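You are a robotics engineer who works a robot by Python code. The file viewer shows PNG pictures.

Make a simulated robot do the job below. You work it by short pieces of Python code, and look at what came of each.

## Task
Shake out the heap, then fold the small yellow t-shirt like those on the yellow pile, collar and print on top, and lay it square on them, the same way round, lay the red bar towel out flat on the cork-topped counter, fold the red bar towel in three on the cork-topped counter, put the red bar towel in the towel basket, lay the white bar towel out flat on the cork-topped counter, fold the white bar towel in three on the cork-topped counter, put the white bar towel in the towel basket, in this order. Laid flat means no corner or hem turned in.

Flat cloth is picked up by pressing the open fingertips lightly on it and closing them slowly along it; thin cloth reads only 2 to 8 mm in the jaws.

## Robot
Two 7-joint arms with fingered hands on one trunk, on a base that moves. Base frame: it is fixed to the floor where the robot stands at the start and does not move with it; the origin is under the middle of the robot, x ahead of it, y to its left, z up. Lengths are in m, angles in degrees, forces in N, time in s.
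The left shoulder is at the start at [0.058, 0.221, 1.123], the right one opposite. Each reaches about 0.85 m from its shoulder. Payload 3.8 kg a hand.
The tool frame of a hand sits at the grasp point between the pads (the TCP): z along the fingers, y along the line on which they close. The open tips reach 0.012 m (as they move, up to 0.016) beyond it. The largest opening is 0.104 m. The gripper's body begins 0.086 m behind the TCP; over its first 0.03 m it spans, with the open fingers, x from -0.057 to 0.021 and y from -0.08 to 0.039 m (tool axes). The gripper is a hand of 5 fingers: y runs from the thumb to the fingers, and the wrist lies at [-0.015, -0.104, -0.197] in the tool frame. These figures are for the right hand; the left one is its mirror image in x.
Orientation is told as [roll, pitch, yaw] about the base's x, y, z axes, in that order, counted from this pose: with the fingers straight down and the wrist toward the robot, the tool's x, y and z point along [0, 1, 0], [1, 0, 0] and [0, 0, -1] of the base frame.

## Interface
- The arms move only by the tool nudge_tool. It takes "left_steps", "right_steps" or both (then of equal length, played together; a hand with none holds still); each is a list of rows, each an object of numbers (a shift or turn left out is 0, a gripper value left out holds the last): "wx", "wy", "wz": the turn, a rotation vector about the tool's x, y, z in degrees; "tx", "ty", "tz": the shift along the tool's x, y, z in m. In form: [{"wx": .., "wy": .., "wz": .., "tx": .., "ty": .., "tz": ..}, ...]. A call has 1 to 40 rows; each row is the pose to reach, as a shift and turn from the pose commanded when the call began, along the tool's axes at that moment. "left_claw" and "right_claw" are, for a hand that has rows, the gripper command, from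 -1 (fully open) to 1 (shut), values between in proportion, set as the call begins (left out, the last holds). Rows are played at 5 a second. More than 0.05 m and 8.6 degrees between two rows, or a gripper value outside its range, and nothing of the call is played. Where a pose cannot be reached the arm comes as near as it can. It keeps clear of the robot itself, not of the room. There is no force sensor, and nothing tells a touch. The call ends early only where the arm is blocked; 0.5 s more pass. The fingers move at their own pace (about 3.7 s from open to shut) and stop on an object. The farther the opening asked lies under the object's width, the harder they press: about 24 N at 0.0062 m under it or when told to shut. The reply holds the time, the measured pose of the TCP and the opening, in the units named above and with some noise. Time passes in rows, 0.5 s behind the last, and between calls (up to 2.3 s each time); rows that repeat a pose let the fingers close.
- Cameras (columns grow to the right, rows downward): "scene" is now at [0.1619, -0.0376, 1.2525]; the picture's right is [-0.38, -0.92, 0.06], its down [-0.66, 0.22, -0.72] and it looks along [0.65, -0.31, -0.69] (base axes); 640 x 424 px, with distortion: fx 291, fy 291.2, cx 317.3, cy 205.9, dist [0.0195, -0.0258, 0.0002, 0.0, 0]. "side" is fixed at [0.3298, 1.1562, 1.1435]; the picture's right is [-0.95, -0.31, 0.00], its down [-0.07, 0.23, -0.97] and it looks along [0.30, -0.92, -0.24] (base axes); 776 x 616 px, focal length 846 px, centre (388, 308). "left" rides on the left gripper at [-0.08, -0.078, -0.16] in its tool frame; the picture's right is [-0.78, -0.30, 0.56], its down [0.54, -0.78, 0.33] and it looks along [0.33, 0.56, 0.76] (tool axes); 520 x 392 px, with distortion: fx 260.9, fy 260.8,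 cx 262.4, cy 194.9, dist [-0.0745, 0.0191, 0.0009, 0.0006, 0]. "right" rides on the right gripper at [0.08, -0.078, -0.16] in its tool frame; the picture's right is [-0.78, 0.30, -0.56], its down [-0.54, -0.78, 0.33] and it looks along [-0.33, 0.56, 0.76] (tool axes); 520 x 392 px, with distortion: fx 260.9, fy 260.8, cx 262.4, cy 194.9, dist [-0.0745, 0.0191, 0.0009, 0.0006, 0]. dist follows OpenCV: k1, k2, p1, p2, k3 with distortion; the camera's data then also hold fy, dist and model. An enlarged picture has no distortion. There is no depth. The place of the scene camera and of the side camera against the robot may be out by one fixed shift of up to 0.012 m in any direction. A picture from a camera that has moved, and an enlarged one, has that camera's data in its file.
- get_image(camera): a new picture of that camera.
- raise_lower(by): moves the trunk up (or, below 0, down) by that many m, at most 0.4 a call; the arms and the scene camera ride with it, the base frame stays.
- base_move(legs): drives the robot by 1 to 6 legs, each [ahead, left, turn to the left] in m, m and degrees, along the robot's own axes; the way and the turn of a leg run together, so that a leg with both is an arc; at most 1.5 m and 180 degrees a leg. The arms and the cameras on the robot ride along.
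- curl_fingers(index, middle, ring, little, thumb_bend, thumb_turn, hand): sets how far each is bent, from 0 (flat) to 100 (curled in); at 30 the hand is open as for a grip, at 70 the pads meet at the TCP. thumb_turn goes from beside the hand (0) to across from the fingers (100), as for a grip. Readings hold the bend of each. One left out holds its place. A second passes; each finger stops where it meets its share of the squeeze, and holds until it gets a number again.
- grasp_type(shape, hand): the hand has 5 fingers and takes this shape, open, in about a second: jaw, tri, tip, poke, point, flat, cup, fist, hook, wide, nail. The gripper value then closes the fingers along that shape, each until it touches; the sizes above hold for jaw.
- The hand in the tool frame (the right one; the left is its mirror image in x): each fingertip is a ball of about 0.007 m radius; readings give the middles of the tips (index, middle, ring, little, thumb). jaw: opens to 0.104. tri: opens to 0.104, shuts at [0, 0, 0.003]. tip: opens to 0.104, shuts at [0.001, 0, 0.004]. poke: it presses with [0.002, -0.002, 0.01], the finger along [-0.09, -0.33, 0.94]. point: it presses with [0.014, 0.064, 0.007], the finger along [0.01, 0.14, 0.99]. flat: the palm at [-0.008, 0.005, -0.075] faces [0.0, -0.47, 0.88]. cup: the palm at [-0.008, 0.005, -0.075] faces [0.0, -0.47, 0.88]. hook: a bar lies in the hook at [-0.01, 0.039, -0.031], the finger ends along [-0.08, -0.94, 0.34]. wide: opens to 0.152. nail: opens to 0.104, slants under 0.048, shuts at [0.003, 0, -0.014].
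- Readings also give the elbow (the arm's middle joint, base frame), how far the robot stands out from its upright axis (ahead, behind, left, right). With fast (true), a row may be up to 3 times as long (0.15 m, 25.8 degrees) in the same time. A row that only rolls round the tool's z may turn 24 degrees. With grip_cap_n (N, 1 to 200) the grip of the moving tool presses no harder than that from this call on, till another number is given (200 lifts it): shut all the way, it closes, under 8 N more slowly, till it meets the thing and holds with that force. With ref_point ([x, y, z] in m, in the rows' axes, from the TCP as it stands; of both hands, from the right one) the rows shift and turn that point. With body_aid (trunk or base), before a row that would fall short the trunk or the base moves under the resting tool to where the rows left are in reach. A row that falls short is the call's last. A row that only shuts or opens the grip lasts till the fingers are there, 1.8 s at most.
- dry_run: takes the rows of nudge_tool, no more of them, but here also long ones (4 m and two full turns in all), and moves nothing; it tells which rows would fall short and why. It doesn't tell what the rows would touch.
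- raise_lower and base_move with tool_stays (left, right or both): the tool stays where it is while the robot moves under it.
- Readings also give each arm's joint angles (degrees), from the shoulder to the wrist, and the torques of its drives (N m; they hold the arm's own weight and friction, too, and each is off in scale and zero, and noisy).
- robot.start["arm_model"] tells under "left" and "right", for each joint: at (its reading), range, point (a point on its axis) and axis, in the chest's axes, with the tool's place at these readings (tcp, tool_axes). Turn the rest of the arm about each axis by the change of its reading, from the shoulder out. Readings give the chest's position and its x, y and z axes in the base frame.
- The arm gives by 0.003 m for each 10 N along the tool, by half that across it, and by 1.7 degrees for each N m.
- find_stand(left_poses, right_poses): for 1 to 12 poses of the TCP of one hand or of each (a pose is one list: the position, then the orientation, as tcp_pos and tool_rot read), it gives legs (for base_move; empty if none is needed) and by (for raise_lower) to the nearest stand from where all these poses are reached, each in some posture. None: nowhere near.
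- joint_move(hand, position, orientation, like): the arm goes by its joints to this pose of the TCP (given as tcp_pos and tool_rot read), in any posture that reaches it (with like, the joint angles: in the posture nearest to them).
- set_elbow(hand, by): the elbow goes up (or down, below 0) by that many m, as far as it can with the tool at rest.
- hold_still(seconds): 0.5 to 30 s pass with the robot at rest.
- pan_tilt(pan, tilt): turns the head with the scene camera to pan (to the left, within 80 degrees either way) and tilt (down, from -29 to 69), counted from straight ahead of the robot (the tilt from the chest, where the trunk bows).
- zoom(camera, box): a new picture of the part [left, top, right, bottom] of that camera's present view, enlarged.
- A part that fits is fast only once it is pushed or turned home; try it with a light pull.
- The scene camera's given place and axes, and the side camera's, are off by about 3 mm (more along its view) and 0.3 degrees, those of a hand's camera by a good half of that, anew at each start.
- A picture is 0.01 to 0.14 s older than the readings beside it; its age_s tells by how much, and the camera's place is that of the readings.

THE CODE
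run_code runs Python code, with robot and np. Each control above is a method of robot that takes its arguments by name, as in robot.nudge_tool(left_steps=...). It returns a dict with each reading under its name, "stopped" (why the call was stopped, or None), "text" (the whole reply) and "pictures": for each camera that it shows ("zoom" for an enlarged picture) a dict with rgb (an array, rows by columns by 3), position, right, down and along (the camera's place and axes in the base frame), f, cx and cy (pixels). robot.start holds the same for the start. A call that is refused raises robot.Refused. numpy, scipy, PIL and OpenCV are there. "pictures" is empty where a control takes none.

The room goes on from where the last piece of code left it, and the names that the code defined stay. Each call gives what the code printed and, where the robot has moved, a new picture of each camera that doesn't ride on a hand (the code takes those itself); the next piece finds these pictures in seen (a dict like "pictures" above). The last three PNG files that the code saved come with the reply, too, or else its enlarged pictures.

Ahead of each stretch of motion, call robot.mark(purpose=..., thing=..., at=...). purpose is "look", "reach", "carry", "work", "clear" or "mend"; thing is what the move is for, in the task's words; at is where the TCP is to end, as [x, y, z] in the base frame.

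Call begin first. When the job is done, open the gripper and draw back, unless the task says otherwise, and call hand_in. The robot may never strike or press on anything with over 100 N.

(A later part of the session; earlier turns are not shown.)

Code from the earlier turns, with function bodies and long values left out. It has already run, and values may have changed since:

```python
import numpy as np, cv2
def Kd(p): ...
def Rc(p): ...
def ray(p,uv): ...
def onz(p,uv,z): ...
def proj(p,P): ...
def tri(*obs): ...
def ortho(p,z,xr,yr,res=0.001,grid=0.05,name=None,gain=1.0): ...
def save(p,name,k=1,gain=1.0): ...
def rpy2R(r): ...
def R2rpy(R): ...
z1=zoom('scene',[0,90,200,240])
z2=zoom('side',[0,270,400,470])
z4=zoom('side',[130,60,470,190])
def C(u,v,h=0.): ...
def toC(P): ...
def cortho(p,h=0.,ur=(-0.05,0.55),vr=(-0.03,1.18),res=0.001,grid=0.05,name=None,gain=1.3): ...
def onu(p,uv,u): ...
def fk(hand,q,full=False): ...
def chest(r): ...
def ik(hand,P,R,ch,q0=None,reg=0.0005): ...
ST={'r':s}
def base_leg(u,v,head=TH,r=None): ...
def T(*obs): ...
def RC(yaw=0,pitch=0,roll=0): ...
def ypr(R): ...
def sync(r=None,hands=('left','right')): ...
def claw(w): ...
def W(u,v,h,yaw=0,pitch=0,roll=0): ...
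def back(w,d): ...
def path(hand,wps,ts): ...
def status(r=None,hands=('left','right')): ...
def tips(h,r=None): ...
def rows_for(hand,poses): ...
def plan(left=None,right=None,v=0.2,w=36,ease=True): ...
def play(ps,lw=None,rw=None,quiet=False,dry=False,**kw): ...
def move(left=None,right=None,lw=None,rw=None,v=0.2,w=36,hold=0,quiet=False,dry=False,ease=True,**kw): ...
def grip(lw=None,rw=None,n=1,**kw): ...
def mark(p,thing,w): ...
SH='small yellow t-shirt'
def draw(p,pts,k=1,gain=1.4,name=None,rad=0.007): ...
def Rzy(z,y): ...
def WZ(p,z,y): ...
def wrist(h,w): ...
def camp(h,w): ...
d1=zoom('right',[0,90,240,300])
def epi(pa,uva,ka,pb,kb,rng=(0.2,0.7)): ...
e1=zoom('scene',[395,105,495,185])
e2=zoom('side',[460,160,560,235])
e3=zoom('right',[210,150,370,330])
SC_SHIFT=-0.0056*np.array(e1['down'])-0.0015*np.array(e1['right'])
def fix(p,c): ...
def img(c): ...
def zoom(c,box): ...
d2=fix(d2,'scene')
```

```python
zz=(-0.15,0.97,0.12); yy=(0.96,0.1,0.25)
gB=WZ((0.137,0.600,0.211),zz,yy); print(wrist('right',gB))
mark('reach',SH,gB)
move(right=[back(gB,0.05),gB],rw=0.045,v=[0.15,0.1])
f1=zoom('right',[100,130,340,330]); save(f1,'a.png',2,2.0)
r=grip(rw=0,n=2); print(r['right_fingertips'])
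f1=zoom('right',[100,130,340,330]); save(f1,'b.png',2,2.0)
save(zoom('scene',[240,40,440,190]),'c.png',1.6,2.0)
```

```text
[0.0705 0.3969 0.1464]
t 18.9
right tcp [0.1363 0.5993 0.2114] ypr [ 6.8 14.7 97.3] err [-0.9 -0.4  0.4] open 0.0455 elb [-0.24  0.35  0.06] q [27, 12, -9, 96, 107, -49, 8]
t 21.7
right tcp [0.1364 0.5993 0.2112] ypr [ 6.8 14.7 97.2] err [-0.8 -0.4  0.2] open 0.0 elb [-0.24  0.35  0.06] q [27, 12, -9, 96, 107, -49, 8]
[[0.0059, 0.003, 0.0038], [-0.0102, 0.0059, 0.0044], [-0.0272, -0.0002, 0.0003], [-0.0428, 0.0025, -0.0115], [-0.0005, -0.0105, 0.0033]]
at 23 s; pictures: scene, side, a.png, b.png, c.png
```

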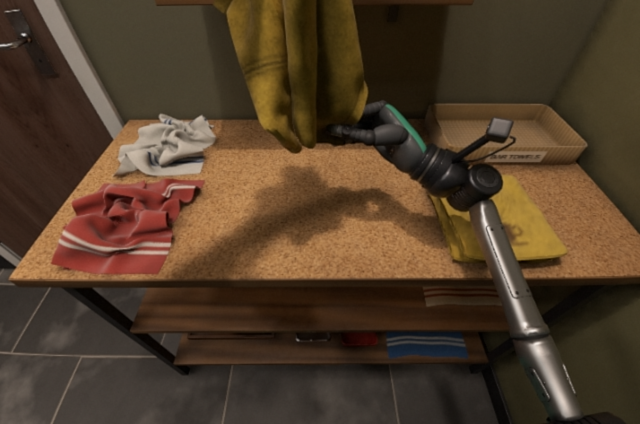

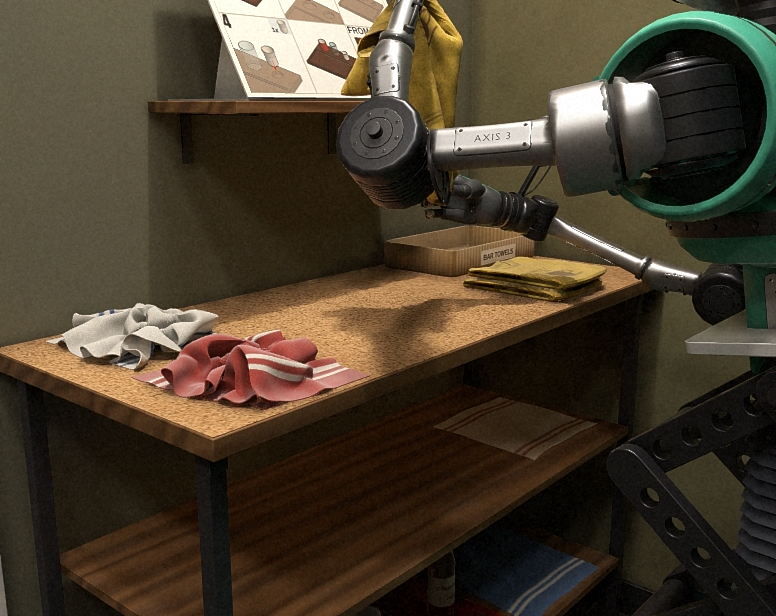

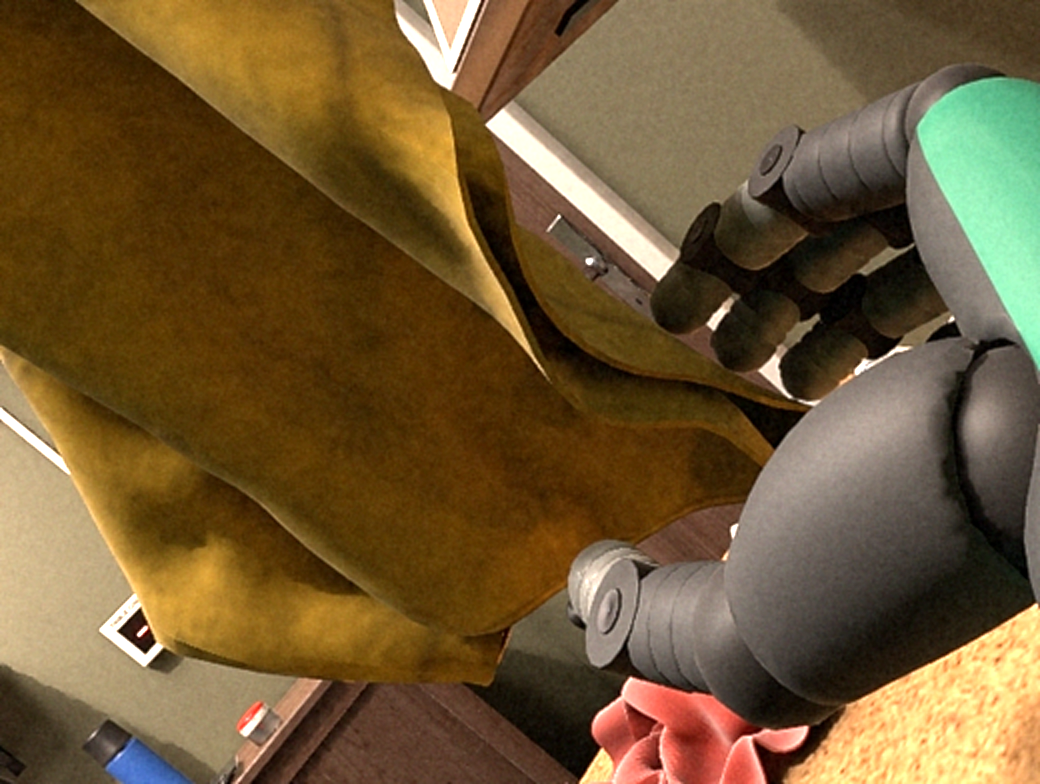

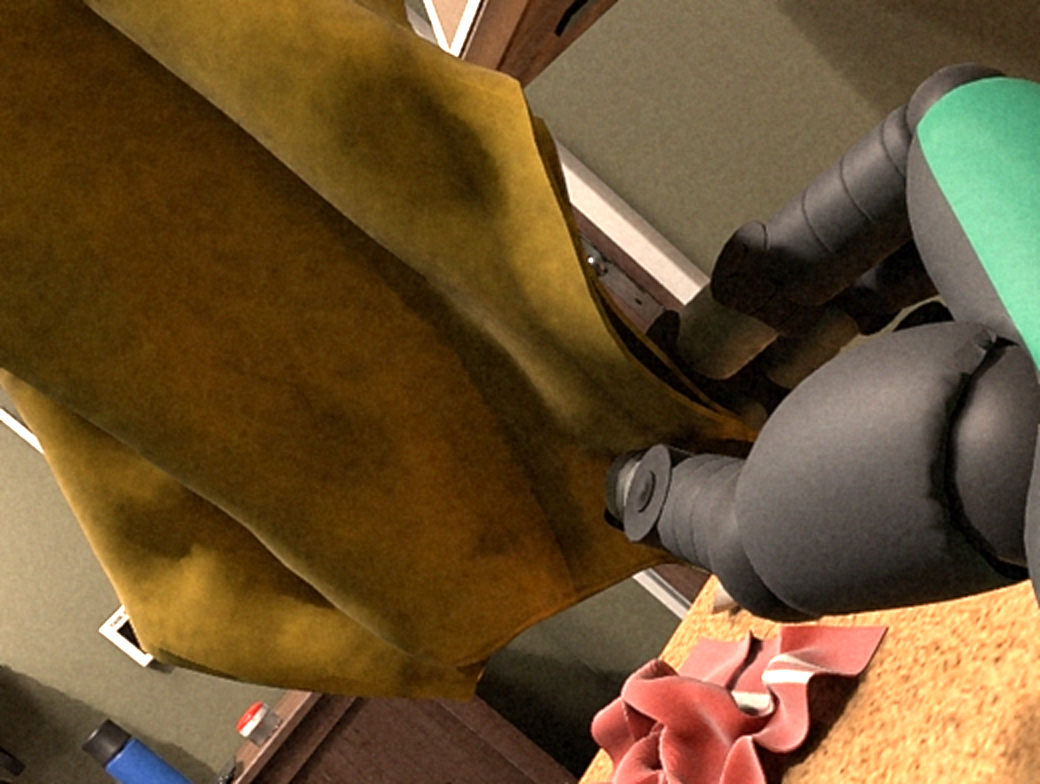

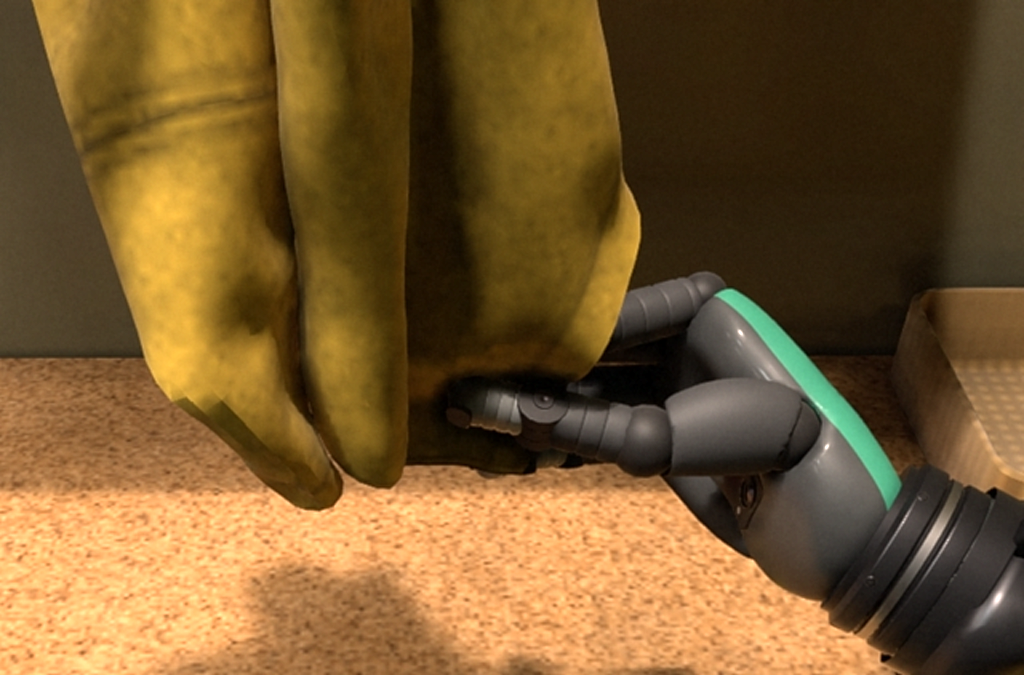

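```python
l1=W(0.12,0.74,0.43,-40,42); r1=WZ((0.12,0.52,0.35),(0.1,0.9,-0.3),(0.9,0.1,0.5))
l2=W(0.11,0.76,0.35,-40,42); r2=W(0.10,0.56,0.50,55,42)
move(left=[l1,l2],right=[r1,r2],dry=True)
mark('work',SH,r2)
move(left=[l1,l2],right=[r1,r2])
save(img('scene'),'a.png',1.5,1.5)
grip(lw=0.04)
l3=W(0.06,0.84,0.33,-40,42); r3=W(0.10,0.58,0.57,55,45)
move(left=[l3],right=[r3],lw=0.06,hold=3)
save(img('left'),'b.png',2,1.6)
save(img('right'),'c.png',2,1.6)
```

```text
dry 14 rows: every row is in reach
left 
t 26.6
left tcp [0.11   0.7598 0.3506] ypr [-39.8  41.8  -0.1] err [-0.1 -0.2  0.6] open 0.0 elb [-0.19  1.04  0.17] q [48, 42, -5, 126, 67, -66, 6]
right tcp [0.1003 0.5597 0.4998] ypr [54.9 41.7 -0.2] err [ 0.1 -0.4 -0.2] open 0.0 elb [-0.11  0.25  0.29] q [87, 34, -23, 104, 83, -72, 5]
t 28.5
left tcp [0.1101 0.7597 0.3507] ypr [-39.8  41.8  -0.1] err [-0.  -0.3  0.7] open 0.0412 elb [-0.19  1.04  0.17] q [48, 42, -5, 126, 67, -66, 6]
t 30.0
left tcp [0.0603 0.8392 0.33  ] ypr [-39.9  41.9   0. ] err [-0.  -0.9 -0. ] open 0.058 elb [-0.26  1.05  0.14] q [27, 44, 21, 132, 82, -69, -5]
right tcp [0.0997 0.5795 0.57  ] ypr [54.7 44.8  0.3] err [-0.5 -0.3  0. ] open 0.0 elb [-0.09  0.28  0.34] q [98, 28, -25, 94, 82, -73, 6]
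at 31 s; pictures: scene, side, a.png, b.png, c.png
```

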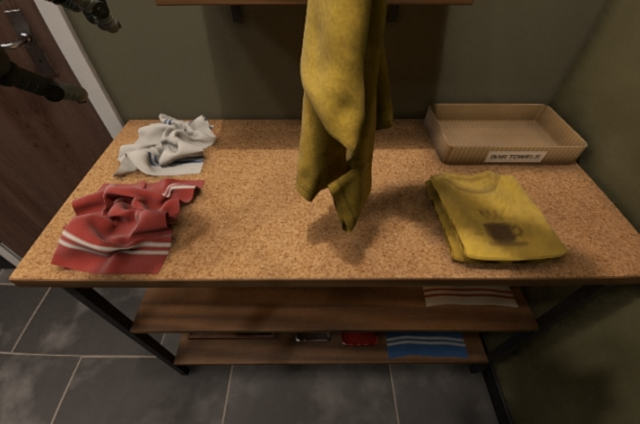

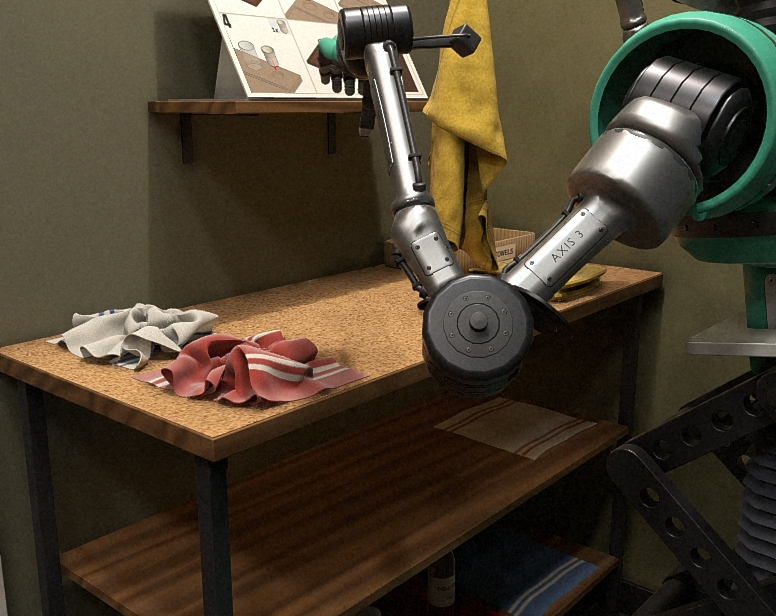

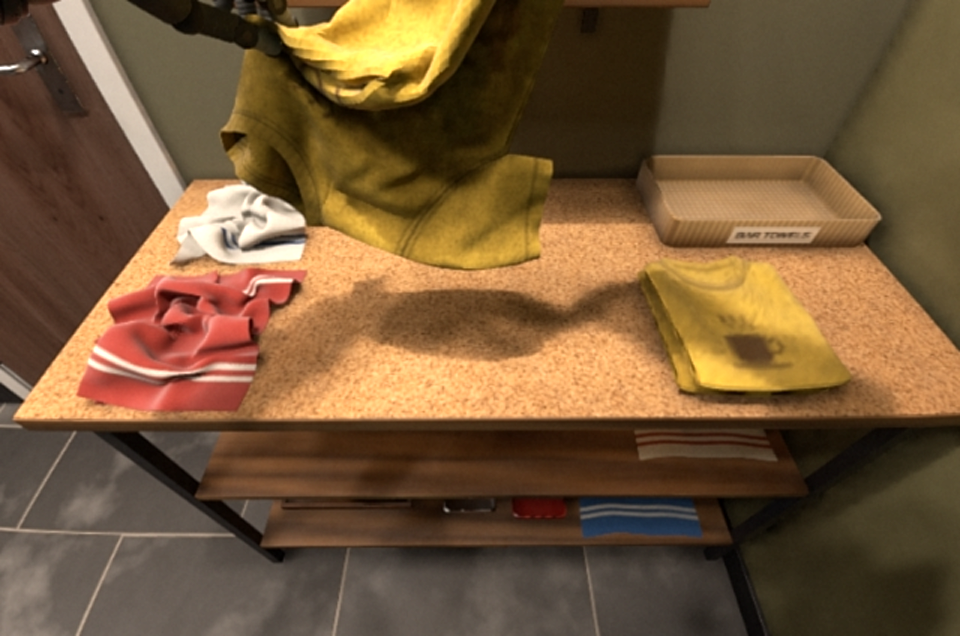

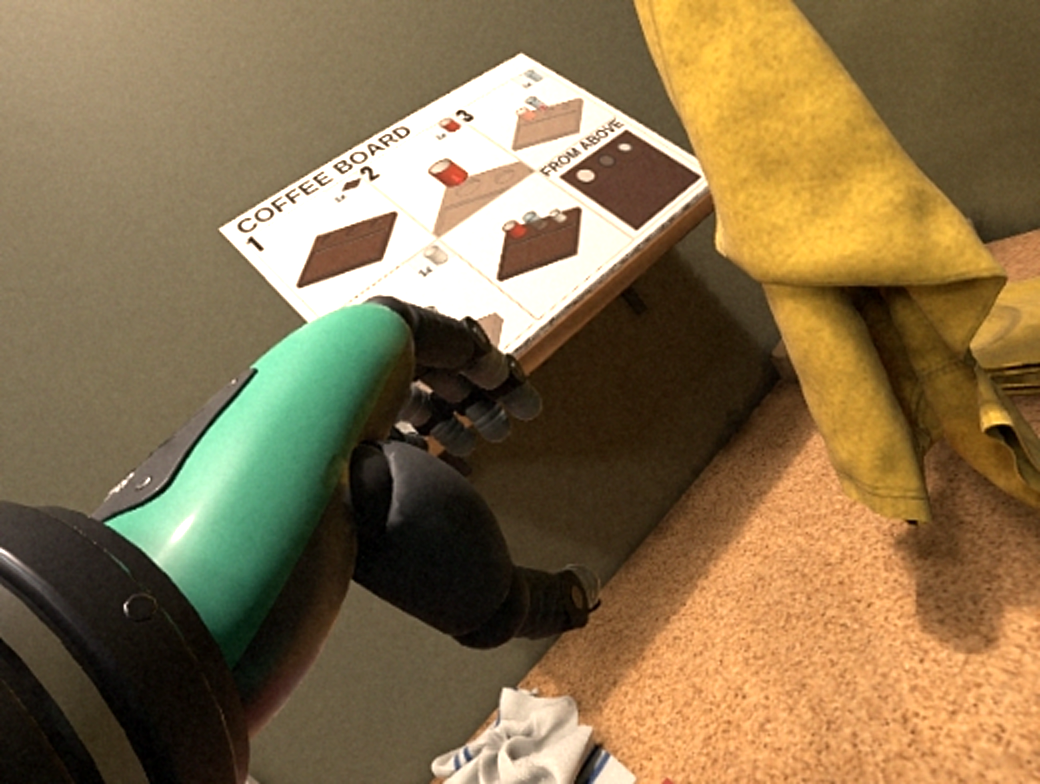

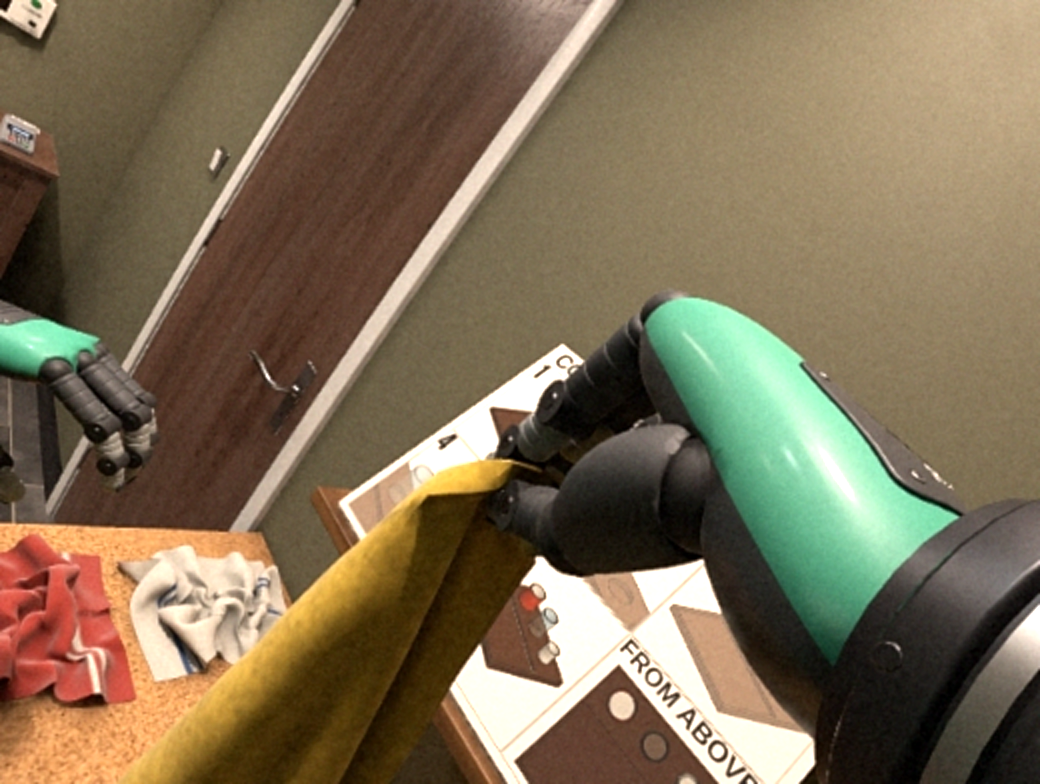

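```python
g1=zoom('scene',[200,0,480,245]); save(g1,'a.png',2.2,2.0)
g2=zoom('left',[330,70,520,290]); save(g2,'b.png',2.2,1.8)
g3=zoom('side',[370,0,570,300]); save(g3,'c.png',1.5,1.5)
```

```text
at 36 s; pictures: a.png, b.png, c.png
```

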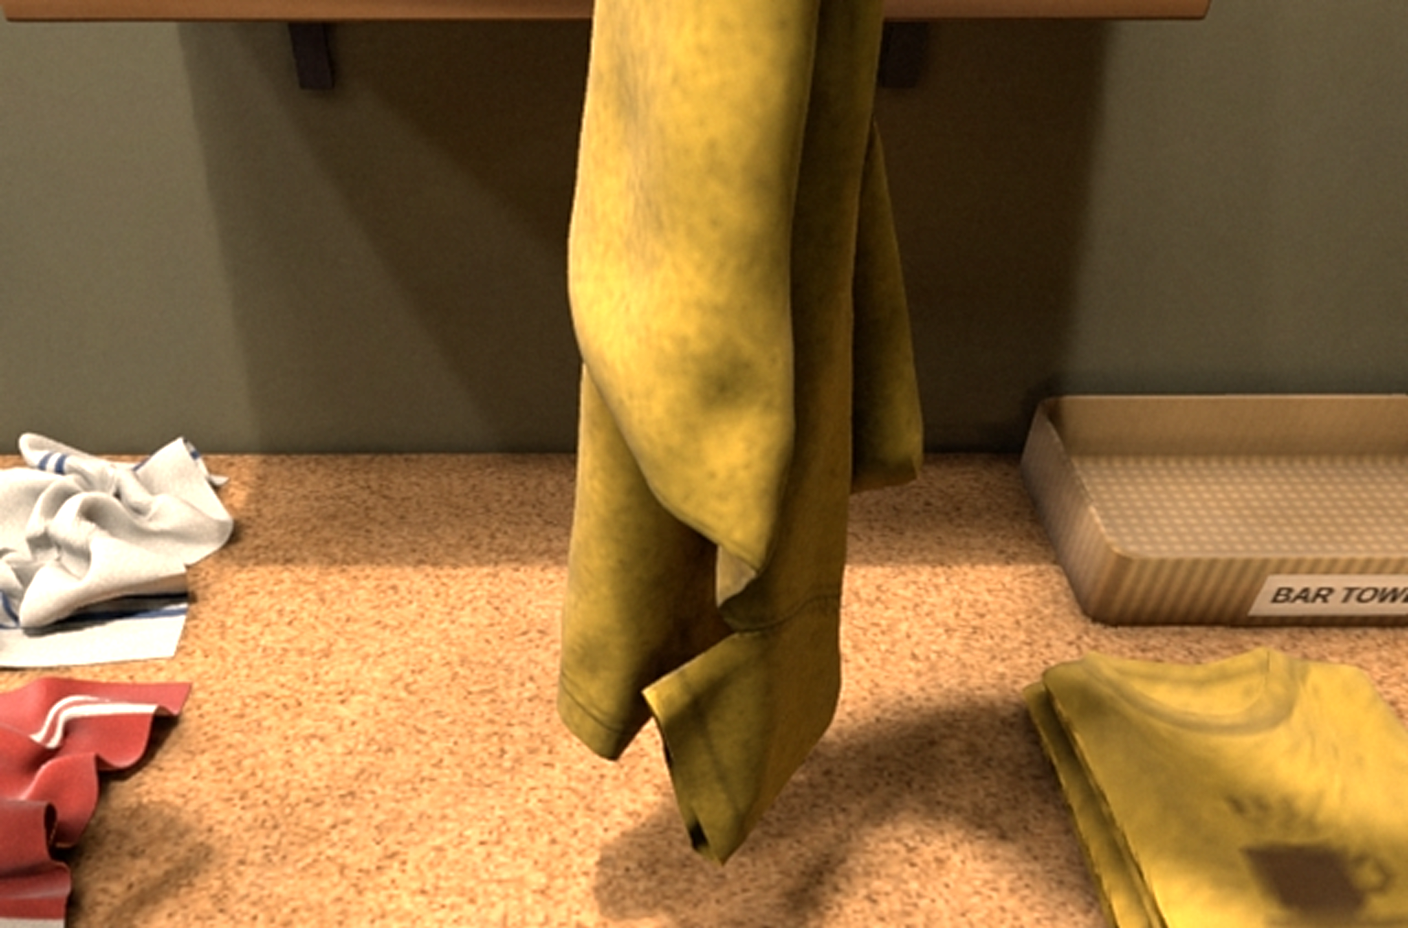

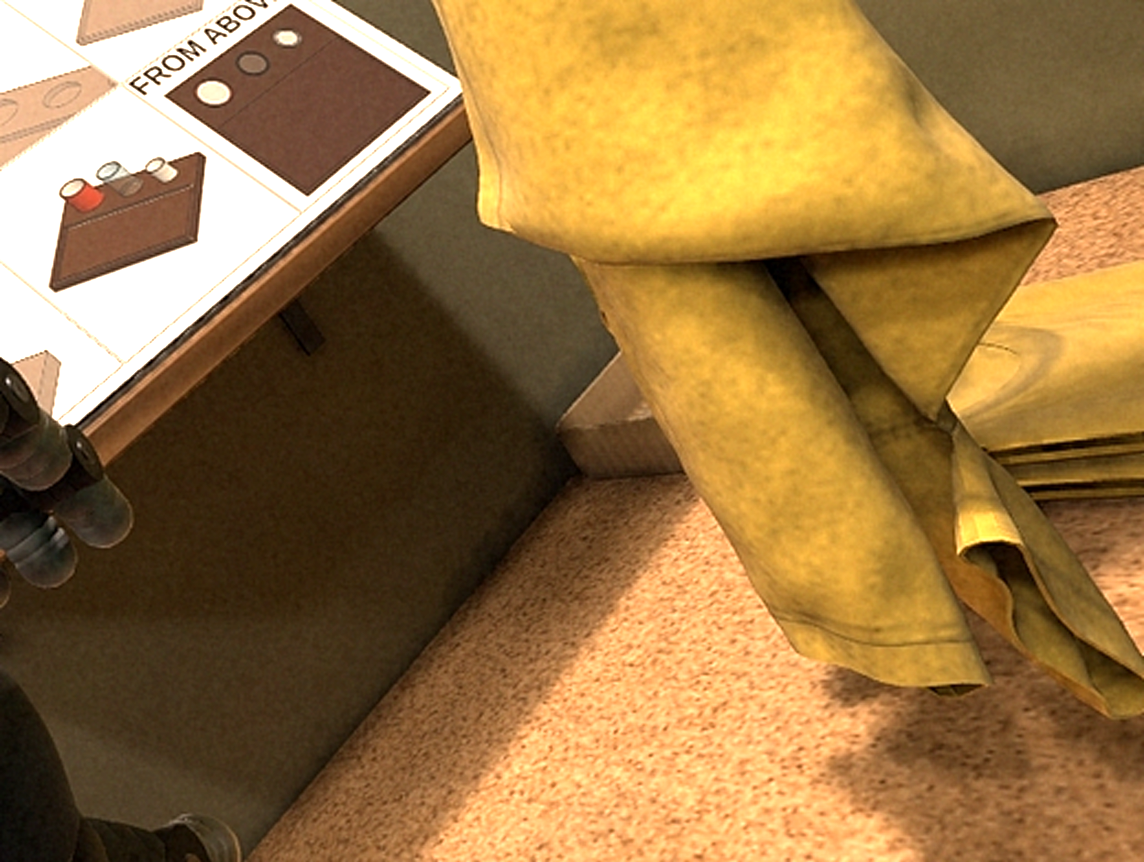

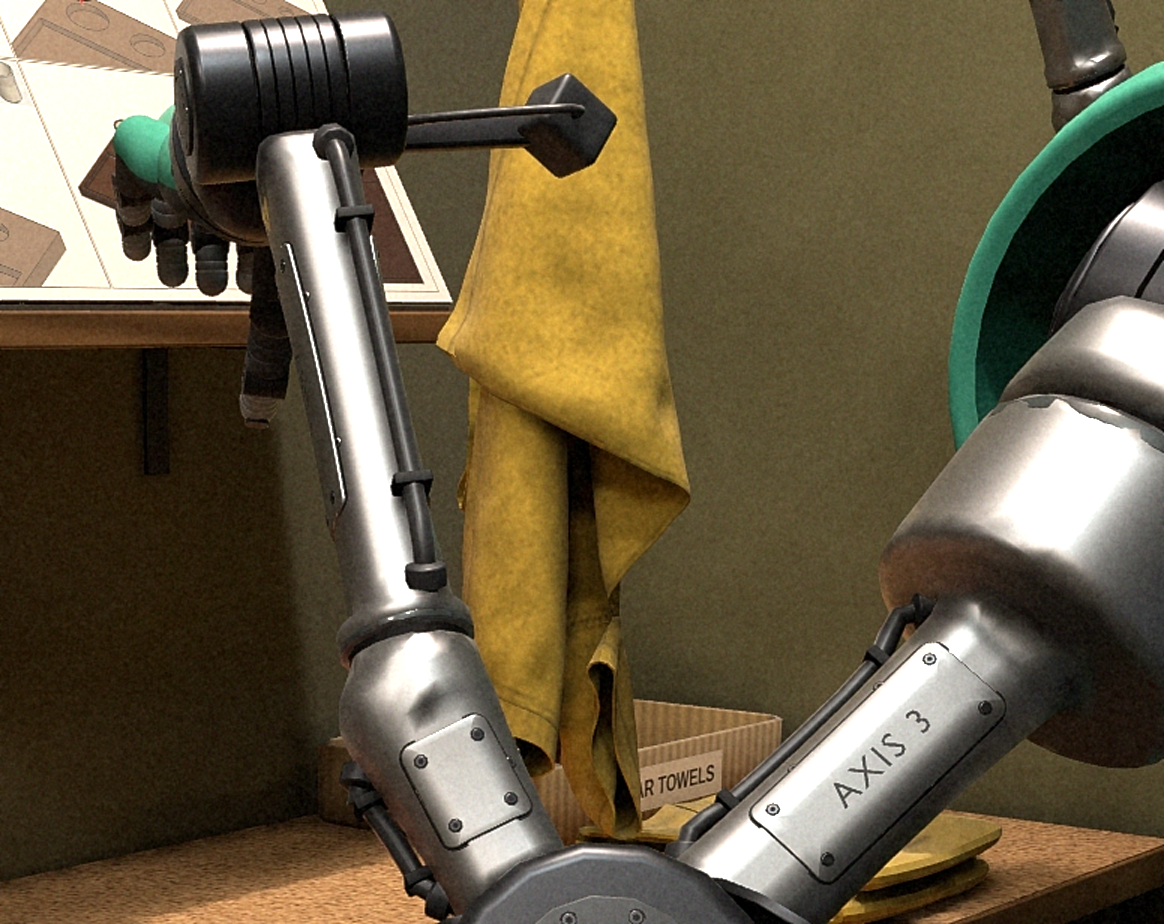

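```python
print('A',T((g2,(481,222),2.2),(g3,(440,345),1.5)))
print('A sleeve tip',T((g1,(722,862),2.2),(g2,(1120,716),2.2),(g3,(625,838),1.5)))
print('A sleeve low corner',T((g1,(644,692),2.2),(g2,(960,552),2.2),(g3,(592,668),1.5)))
print('A armpit',T((g1,(740,632),2.2),(g2,(955,430),2.2),(g3,(617,620),1.5)))
print('A side fold',T((g1,(762,570),2.2),(g2,(1055,222),2.2),(g3,(689,495),1.5)))
print('B sleeve',T((g1,(920,475),2.2),(g3,(460,505),1.5)))
ch=chest(ST['r'])
for w_ in [W(0.05,0.62,0.57,100,45),W(0.05,0.62,0.57,120,45),W(0.05,0.62,0.57,140,45),W(0.05,0.62,0.57,140,25),W(0.05,0.62,0.57,160,25),W(0.05,0.58,0.57,120,65)]:
    q,ep,er=ik('right',*w_,ch,ST['r']['right_joint angles']); print(ypr(w_[1]),q.round(),round(ep,4),round(er,1),wrist('right',w_),camp('right',w_))
```

```text
A (array([0.1321, 0.6252, 0.3246]), [0.0045, 0.0045])
A sleeve tip (array([0.0489, 0.5851, 0.0793]), [0.0062, 0.0104, 0.0061])
A sleeve low corner (array([0.0508, 0.6158, 0.172 ]), [0.0044, 0.006, 0.0026])
A armpit (array([0.0582, 0.5817, 0.1924]), [0.0052, 0.0063, 0.0013])
A side fold (array([0.0139, 0.5844, 0.2549]), [0.0035, 0.0059, 0.0032])
B sleeve (array([0.1867, 0.5077, 0.2163]), [0.033, 0.033])
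[100.  45.   0.] [101.   8. -14.  65. 109. -92. -27.] 0.0 0.0 [0.1017 0.413  0.6358] [4.000e-04 4.404e-01 6.280e-01]
[120.  45.   0.] [ 114.    0.  -15.   32.  119. -109.  -45.] 0.0 0.0 [0.1694 0.4432 0.6358] [0.0649 0.4343 0.628 ]
[140.  45.   0.] [ 122.    2.  -55.   20.  164. -115.  -57.] 0.0235 7.0 [0.2227 0.4947 0.6358] [0.1275 0.4505 0.628 ]
[140.  25.   0.] [ 131.    6.  -73.   26.  164. -115.  -65.] 0.0341 11.3 [0.1956 0.5174 0.7046] [0.1045 0.4698 0.682 ]
[160.  25.   0.] [ 126.    8.  -66.   36.  164. -115.  -70.] 0.0594 21.8 [0.2219 0.5734 0.7046] [0.1526 0.4975 0.682 ]
[120.  65.   0.] [ 95.   1.  -1.  54. 123. -99. -35.] 0.0 0.0 [0.1742 0.3948 0.559 ] [0.0697 0.3859 0.5669]
at 36 s; pictures: none, as the robot has not moved
```

```python
r4=W(0.03,0.63,0.58,112,52); l4=W(0.14,0.80,0.26,-75,50)
move(left=[l4],right=[r4],dry=True)
mark('reach',SH,l4)
move(left=[l4],right=[r4],hold=3)
```

```text
dry 9 rows: every row is in reach
left 
t 40.7
left tcp [0.1402 0.7993 0.2602] ypr [-74.9  50.2  -0.3] err [-0.1 -0.7  0.2] open 0.058 elb [-0.18  0.99  0.13] q [45, 30, 2, 90, 108, -82, -52]
right tcp [0.03   0.6295 0.5798] ypr [112.   52.1  -0. ] err [-0.2 -0.5 -0.2] open 0.0 elb [-0.07  0.37  0.36] q [101, 8, -19, 60, 126, -90, -33]
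at 41 s; pictures: scene, side
```

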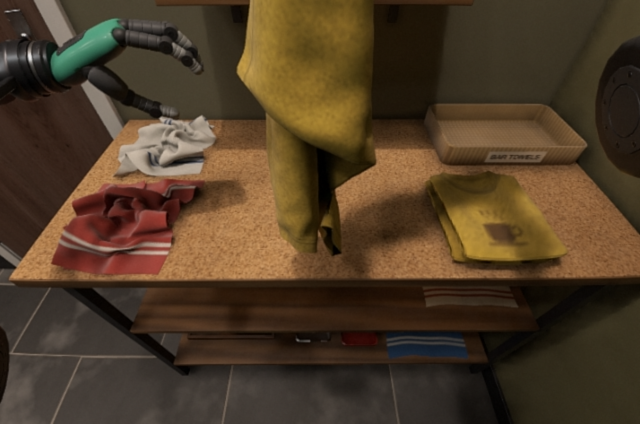

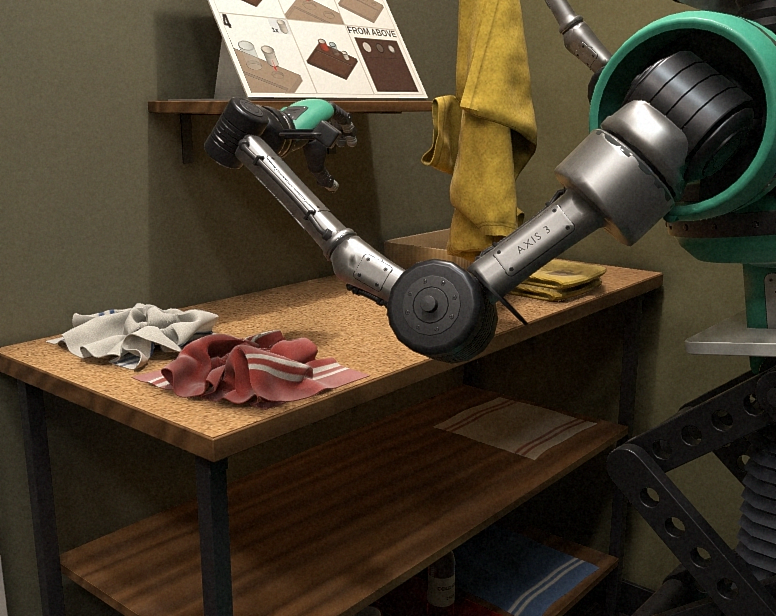

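```python
g1=zoom('scene',[150,0,450,290]); save(g1,'a.png',2.2,2.0)
g2=img('left'); save(g2,'b.png',2.2,1.8)
g3=zoom('side',[370,0,570,300]); save(g3,'c.png',1.5,1.5)
```

```text
at 44 s; pictures: a.png, b.png, c.png
```

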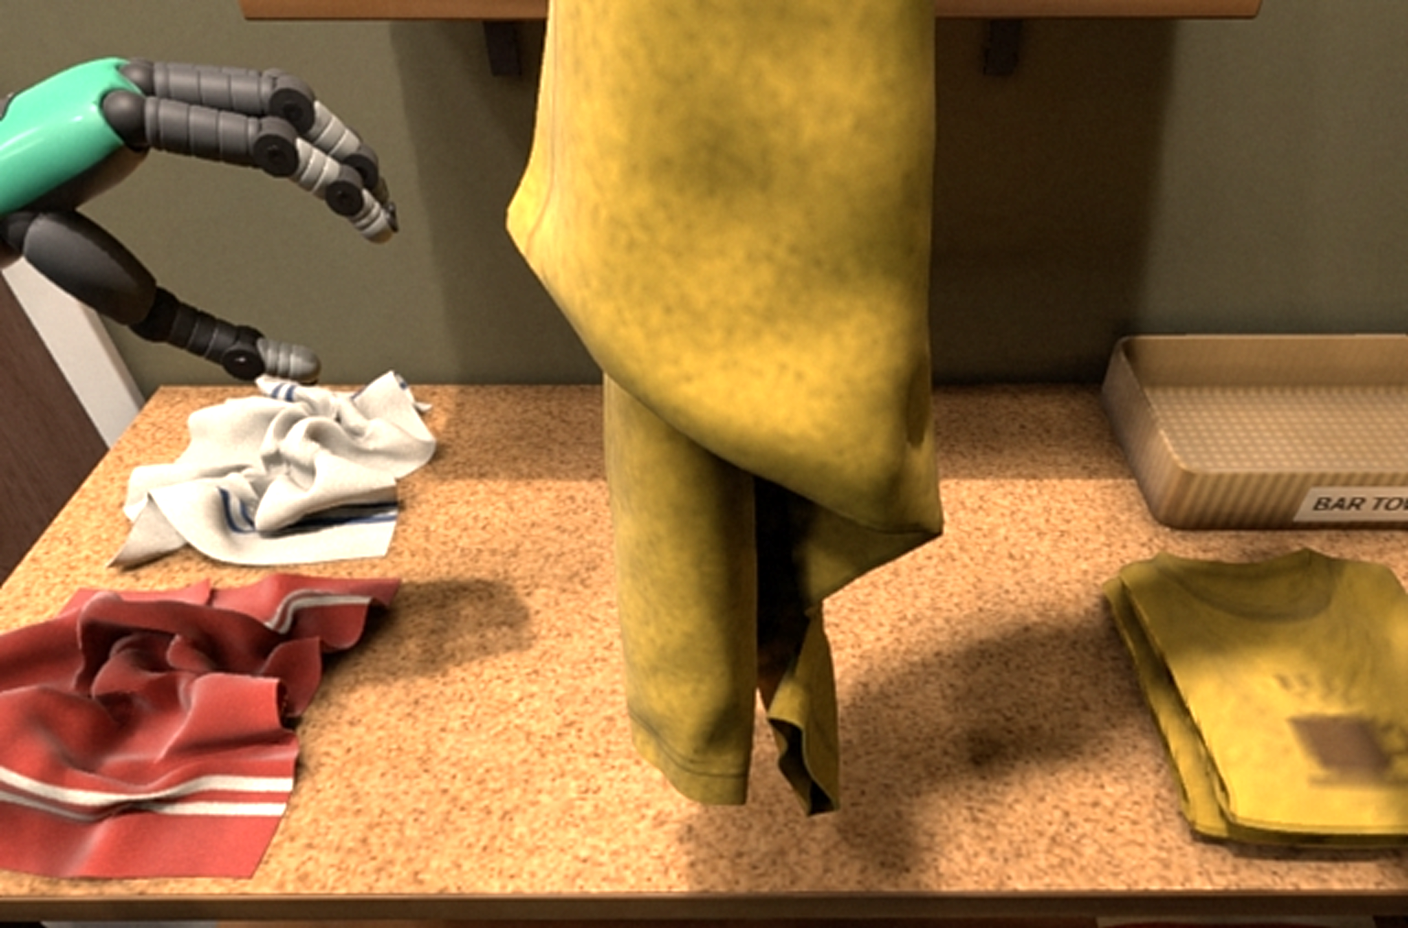

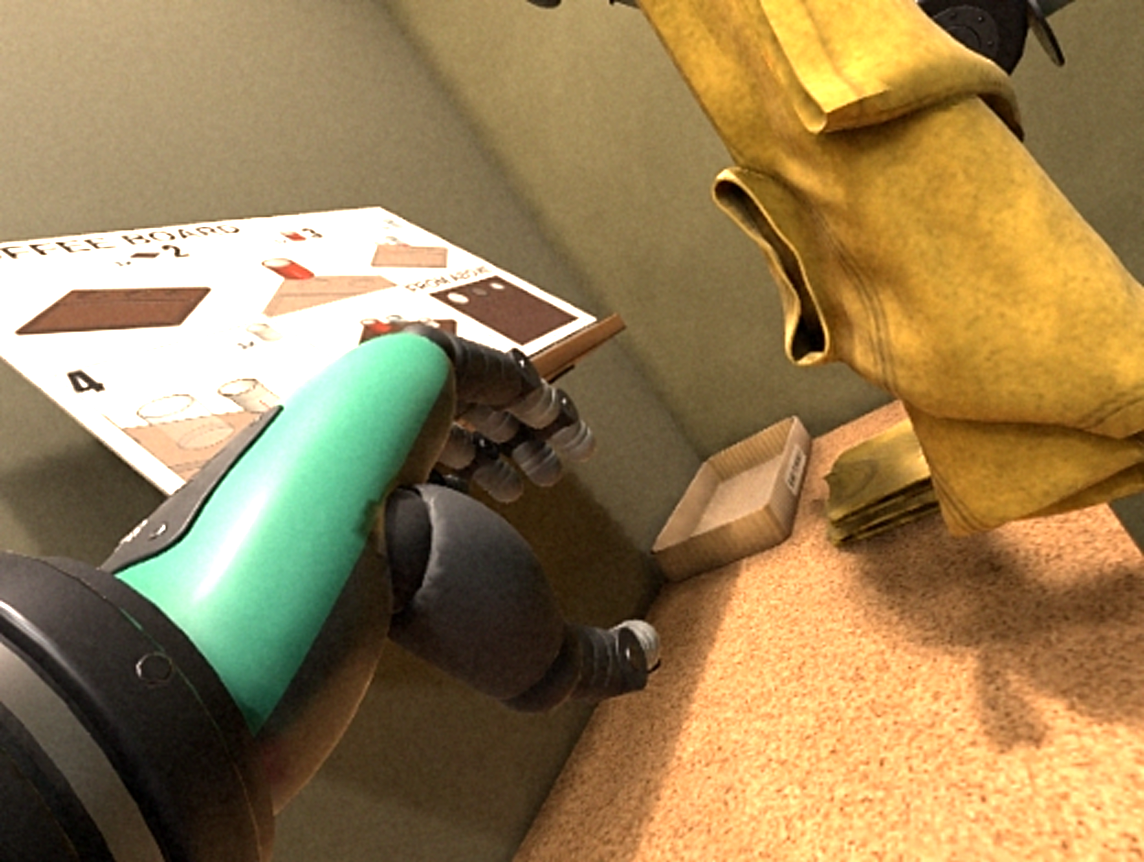

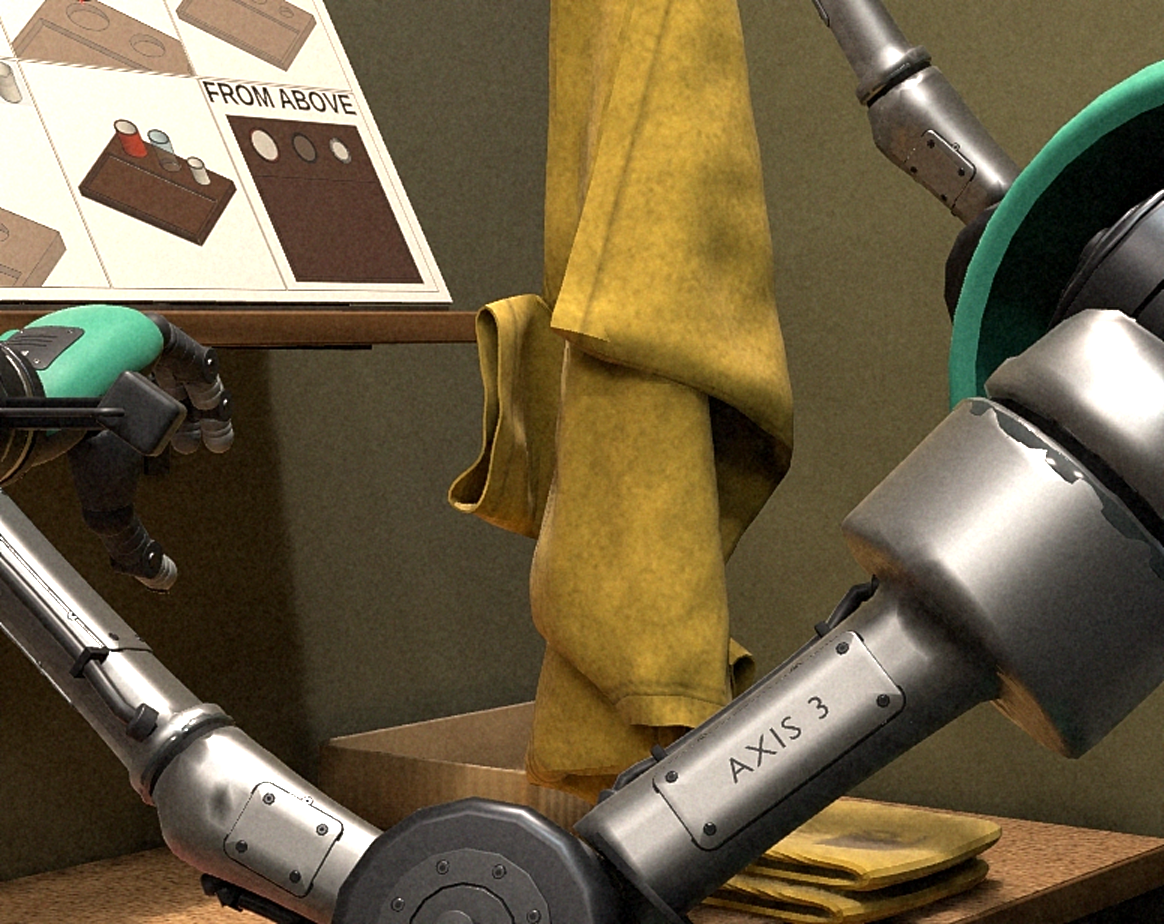

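```python
g2=zoom('left',[290,40,450,200]); save(g2,'a.png',2,1.6)
g3=zoom('side',[400,80,490,190]); save(g3,'b.png',1.4,1.6)
g4=img('right'); save(g4,'c.png',2,1.6)
```

```text
at 44 s; pictures: a.png, b.png, c.png
```

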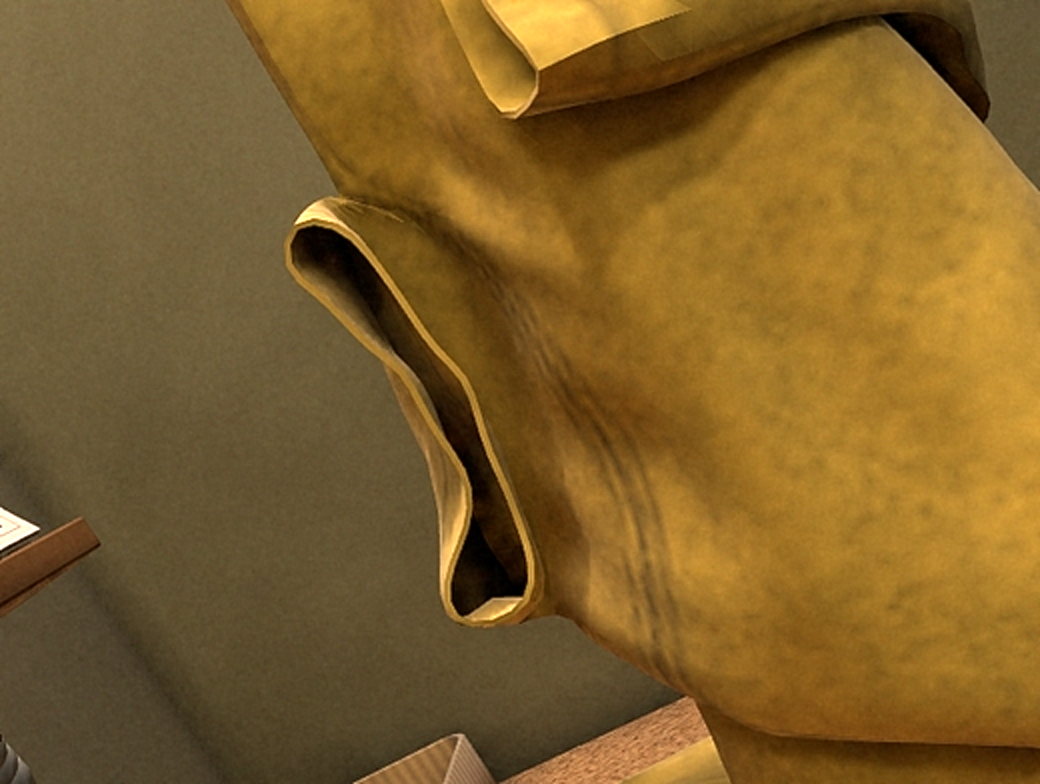

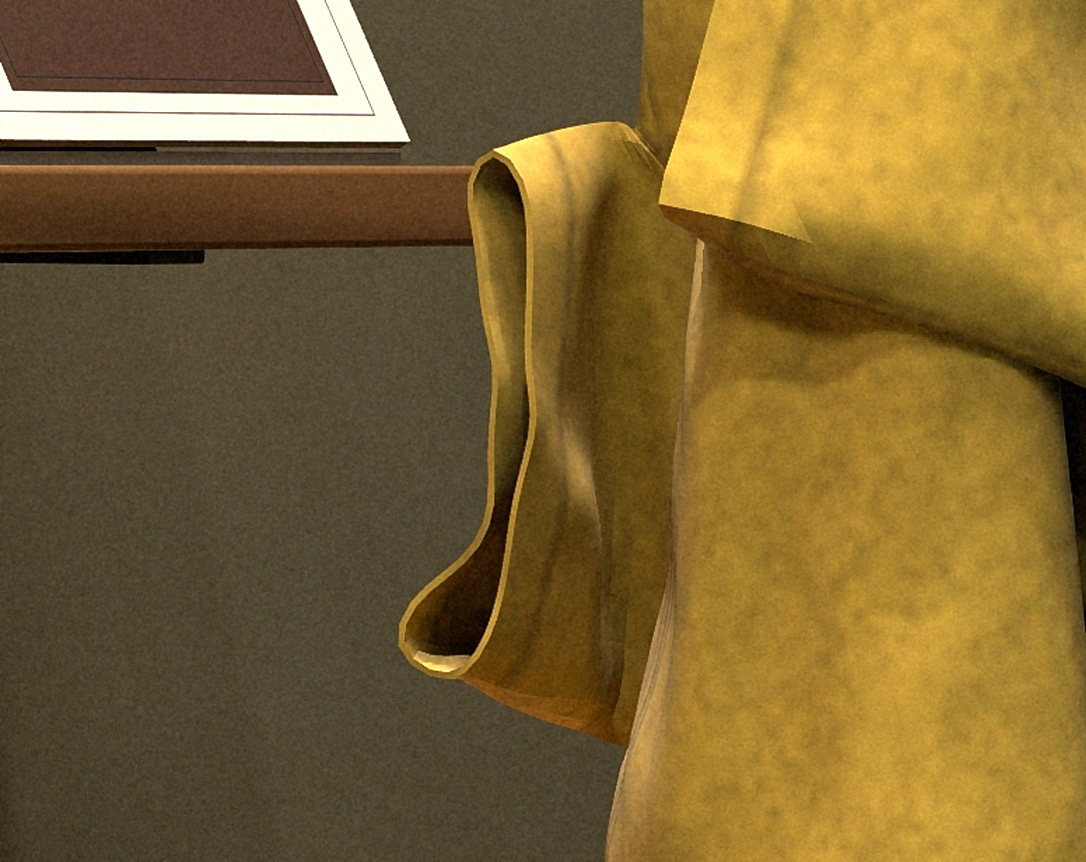

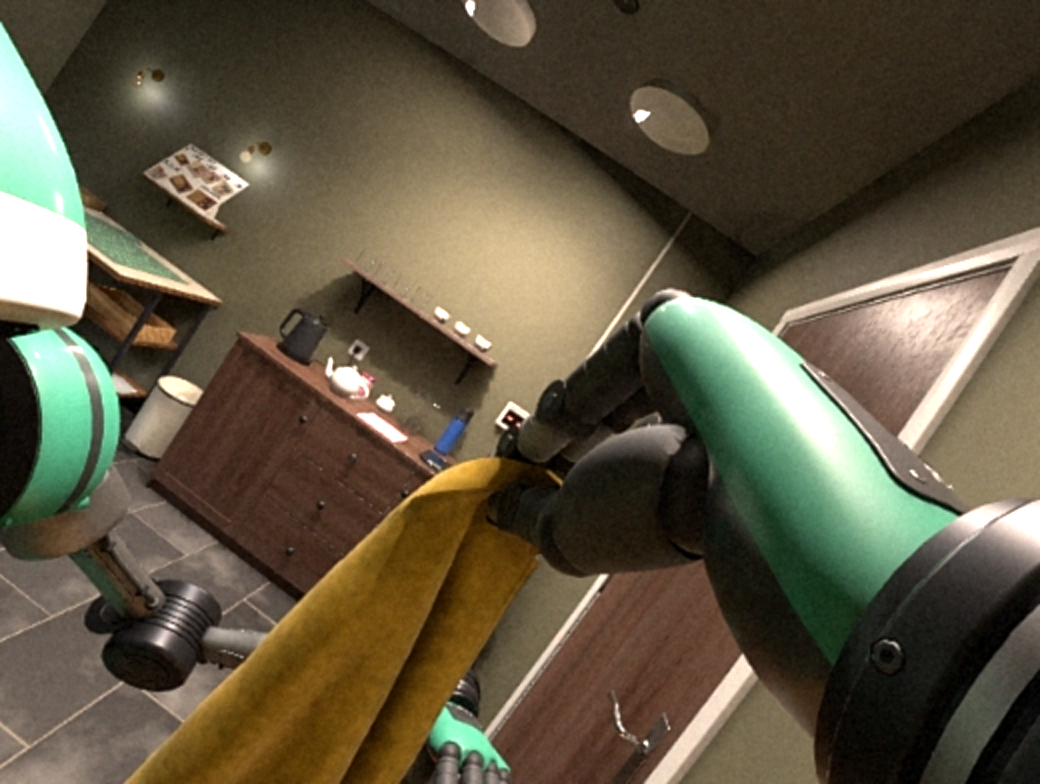

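```python
print('top',T((g2,(305,222),2),(g3,(493,154),1.4)))
print('bot',T((g2,(488,624),2),(g3,(440,675),1.4)))
print('A',T((g2,(540,70),2),(g3,(660,204),1.4)))
print('shelf corner',T((g2,(83,518),2),(z4,(711,233),1)))
print('under sleeve',T((g2,(690,697),2),(g3,(615,800),1.4)))
```

```text
top (array([0.0627, 0.6851, 0.3414]), [0.0031, 0.0031])
bot (array([0.076 , 0.6831, 0.2509]), [0.0008, 0.0008])
A (array([0.0171, 0.6974, 0.3334]), [0.0026, 0.0026])
shelf corner (array([0.258 , 0.4223, 0.3382]), [0.0029, 0.0029])
under sleeve (array([0.051 , 0.6688, 0.2215]), [0.0089, 0.0089])
at 44 s; pictures: none, as the robot has not moved
```

```python
zz=(0.08,-0.99,-0.1); yy=(0.99,0.08,0.0)
gS=WZ((0.075,0.66,0.278),zz,yy); p_=back(gS,0.075); print(wrist('left',gS))
move(left=[p_,gS],dry=True)
mark('reach',SH,gS)
move(left=[p_],lw=0.038)
g5=zoom('left',[230,90,430,290]); draw(g5,list(tips('left'))+[(0.0627,0.685,0.3414),(0.076,0.683,0.251)],2,1.7,'a.png')
save(zoom('side',[350,60,520,200]),'b.png',1.3,1.5)
```

```text
[-0.0446  0.8485  0.2828]
dry 24 rows: every row is in reach
left 
t 47.2
left tcp [0.0686 0.7345 0.2859] ypr [  4.7   0.2 -84.2] err [-0.4  0.3  0.4] open 0.0391 elb [-0.3   1.02  0.1 ] q [16, 37, 5, 131, 79, -49, 65]
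at 47 s; pictures: scene, side, a.png, b.png
```

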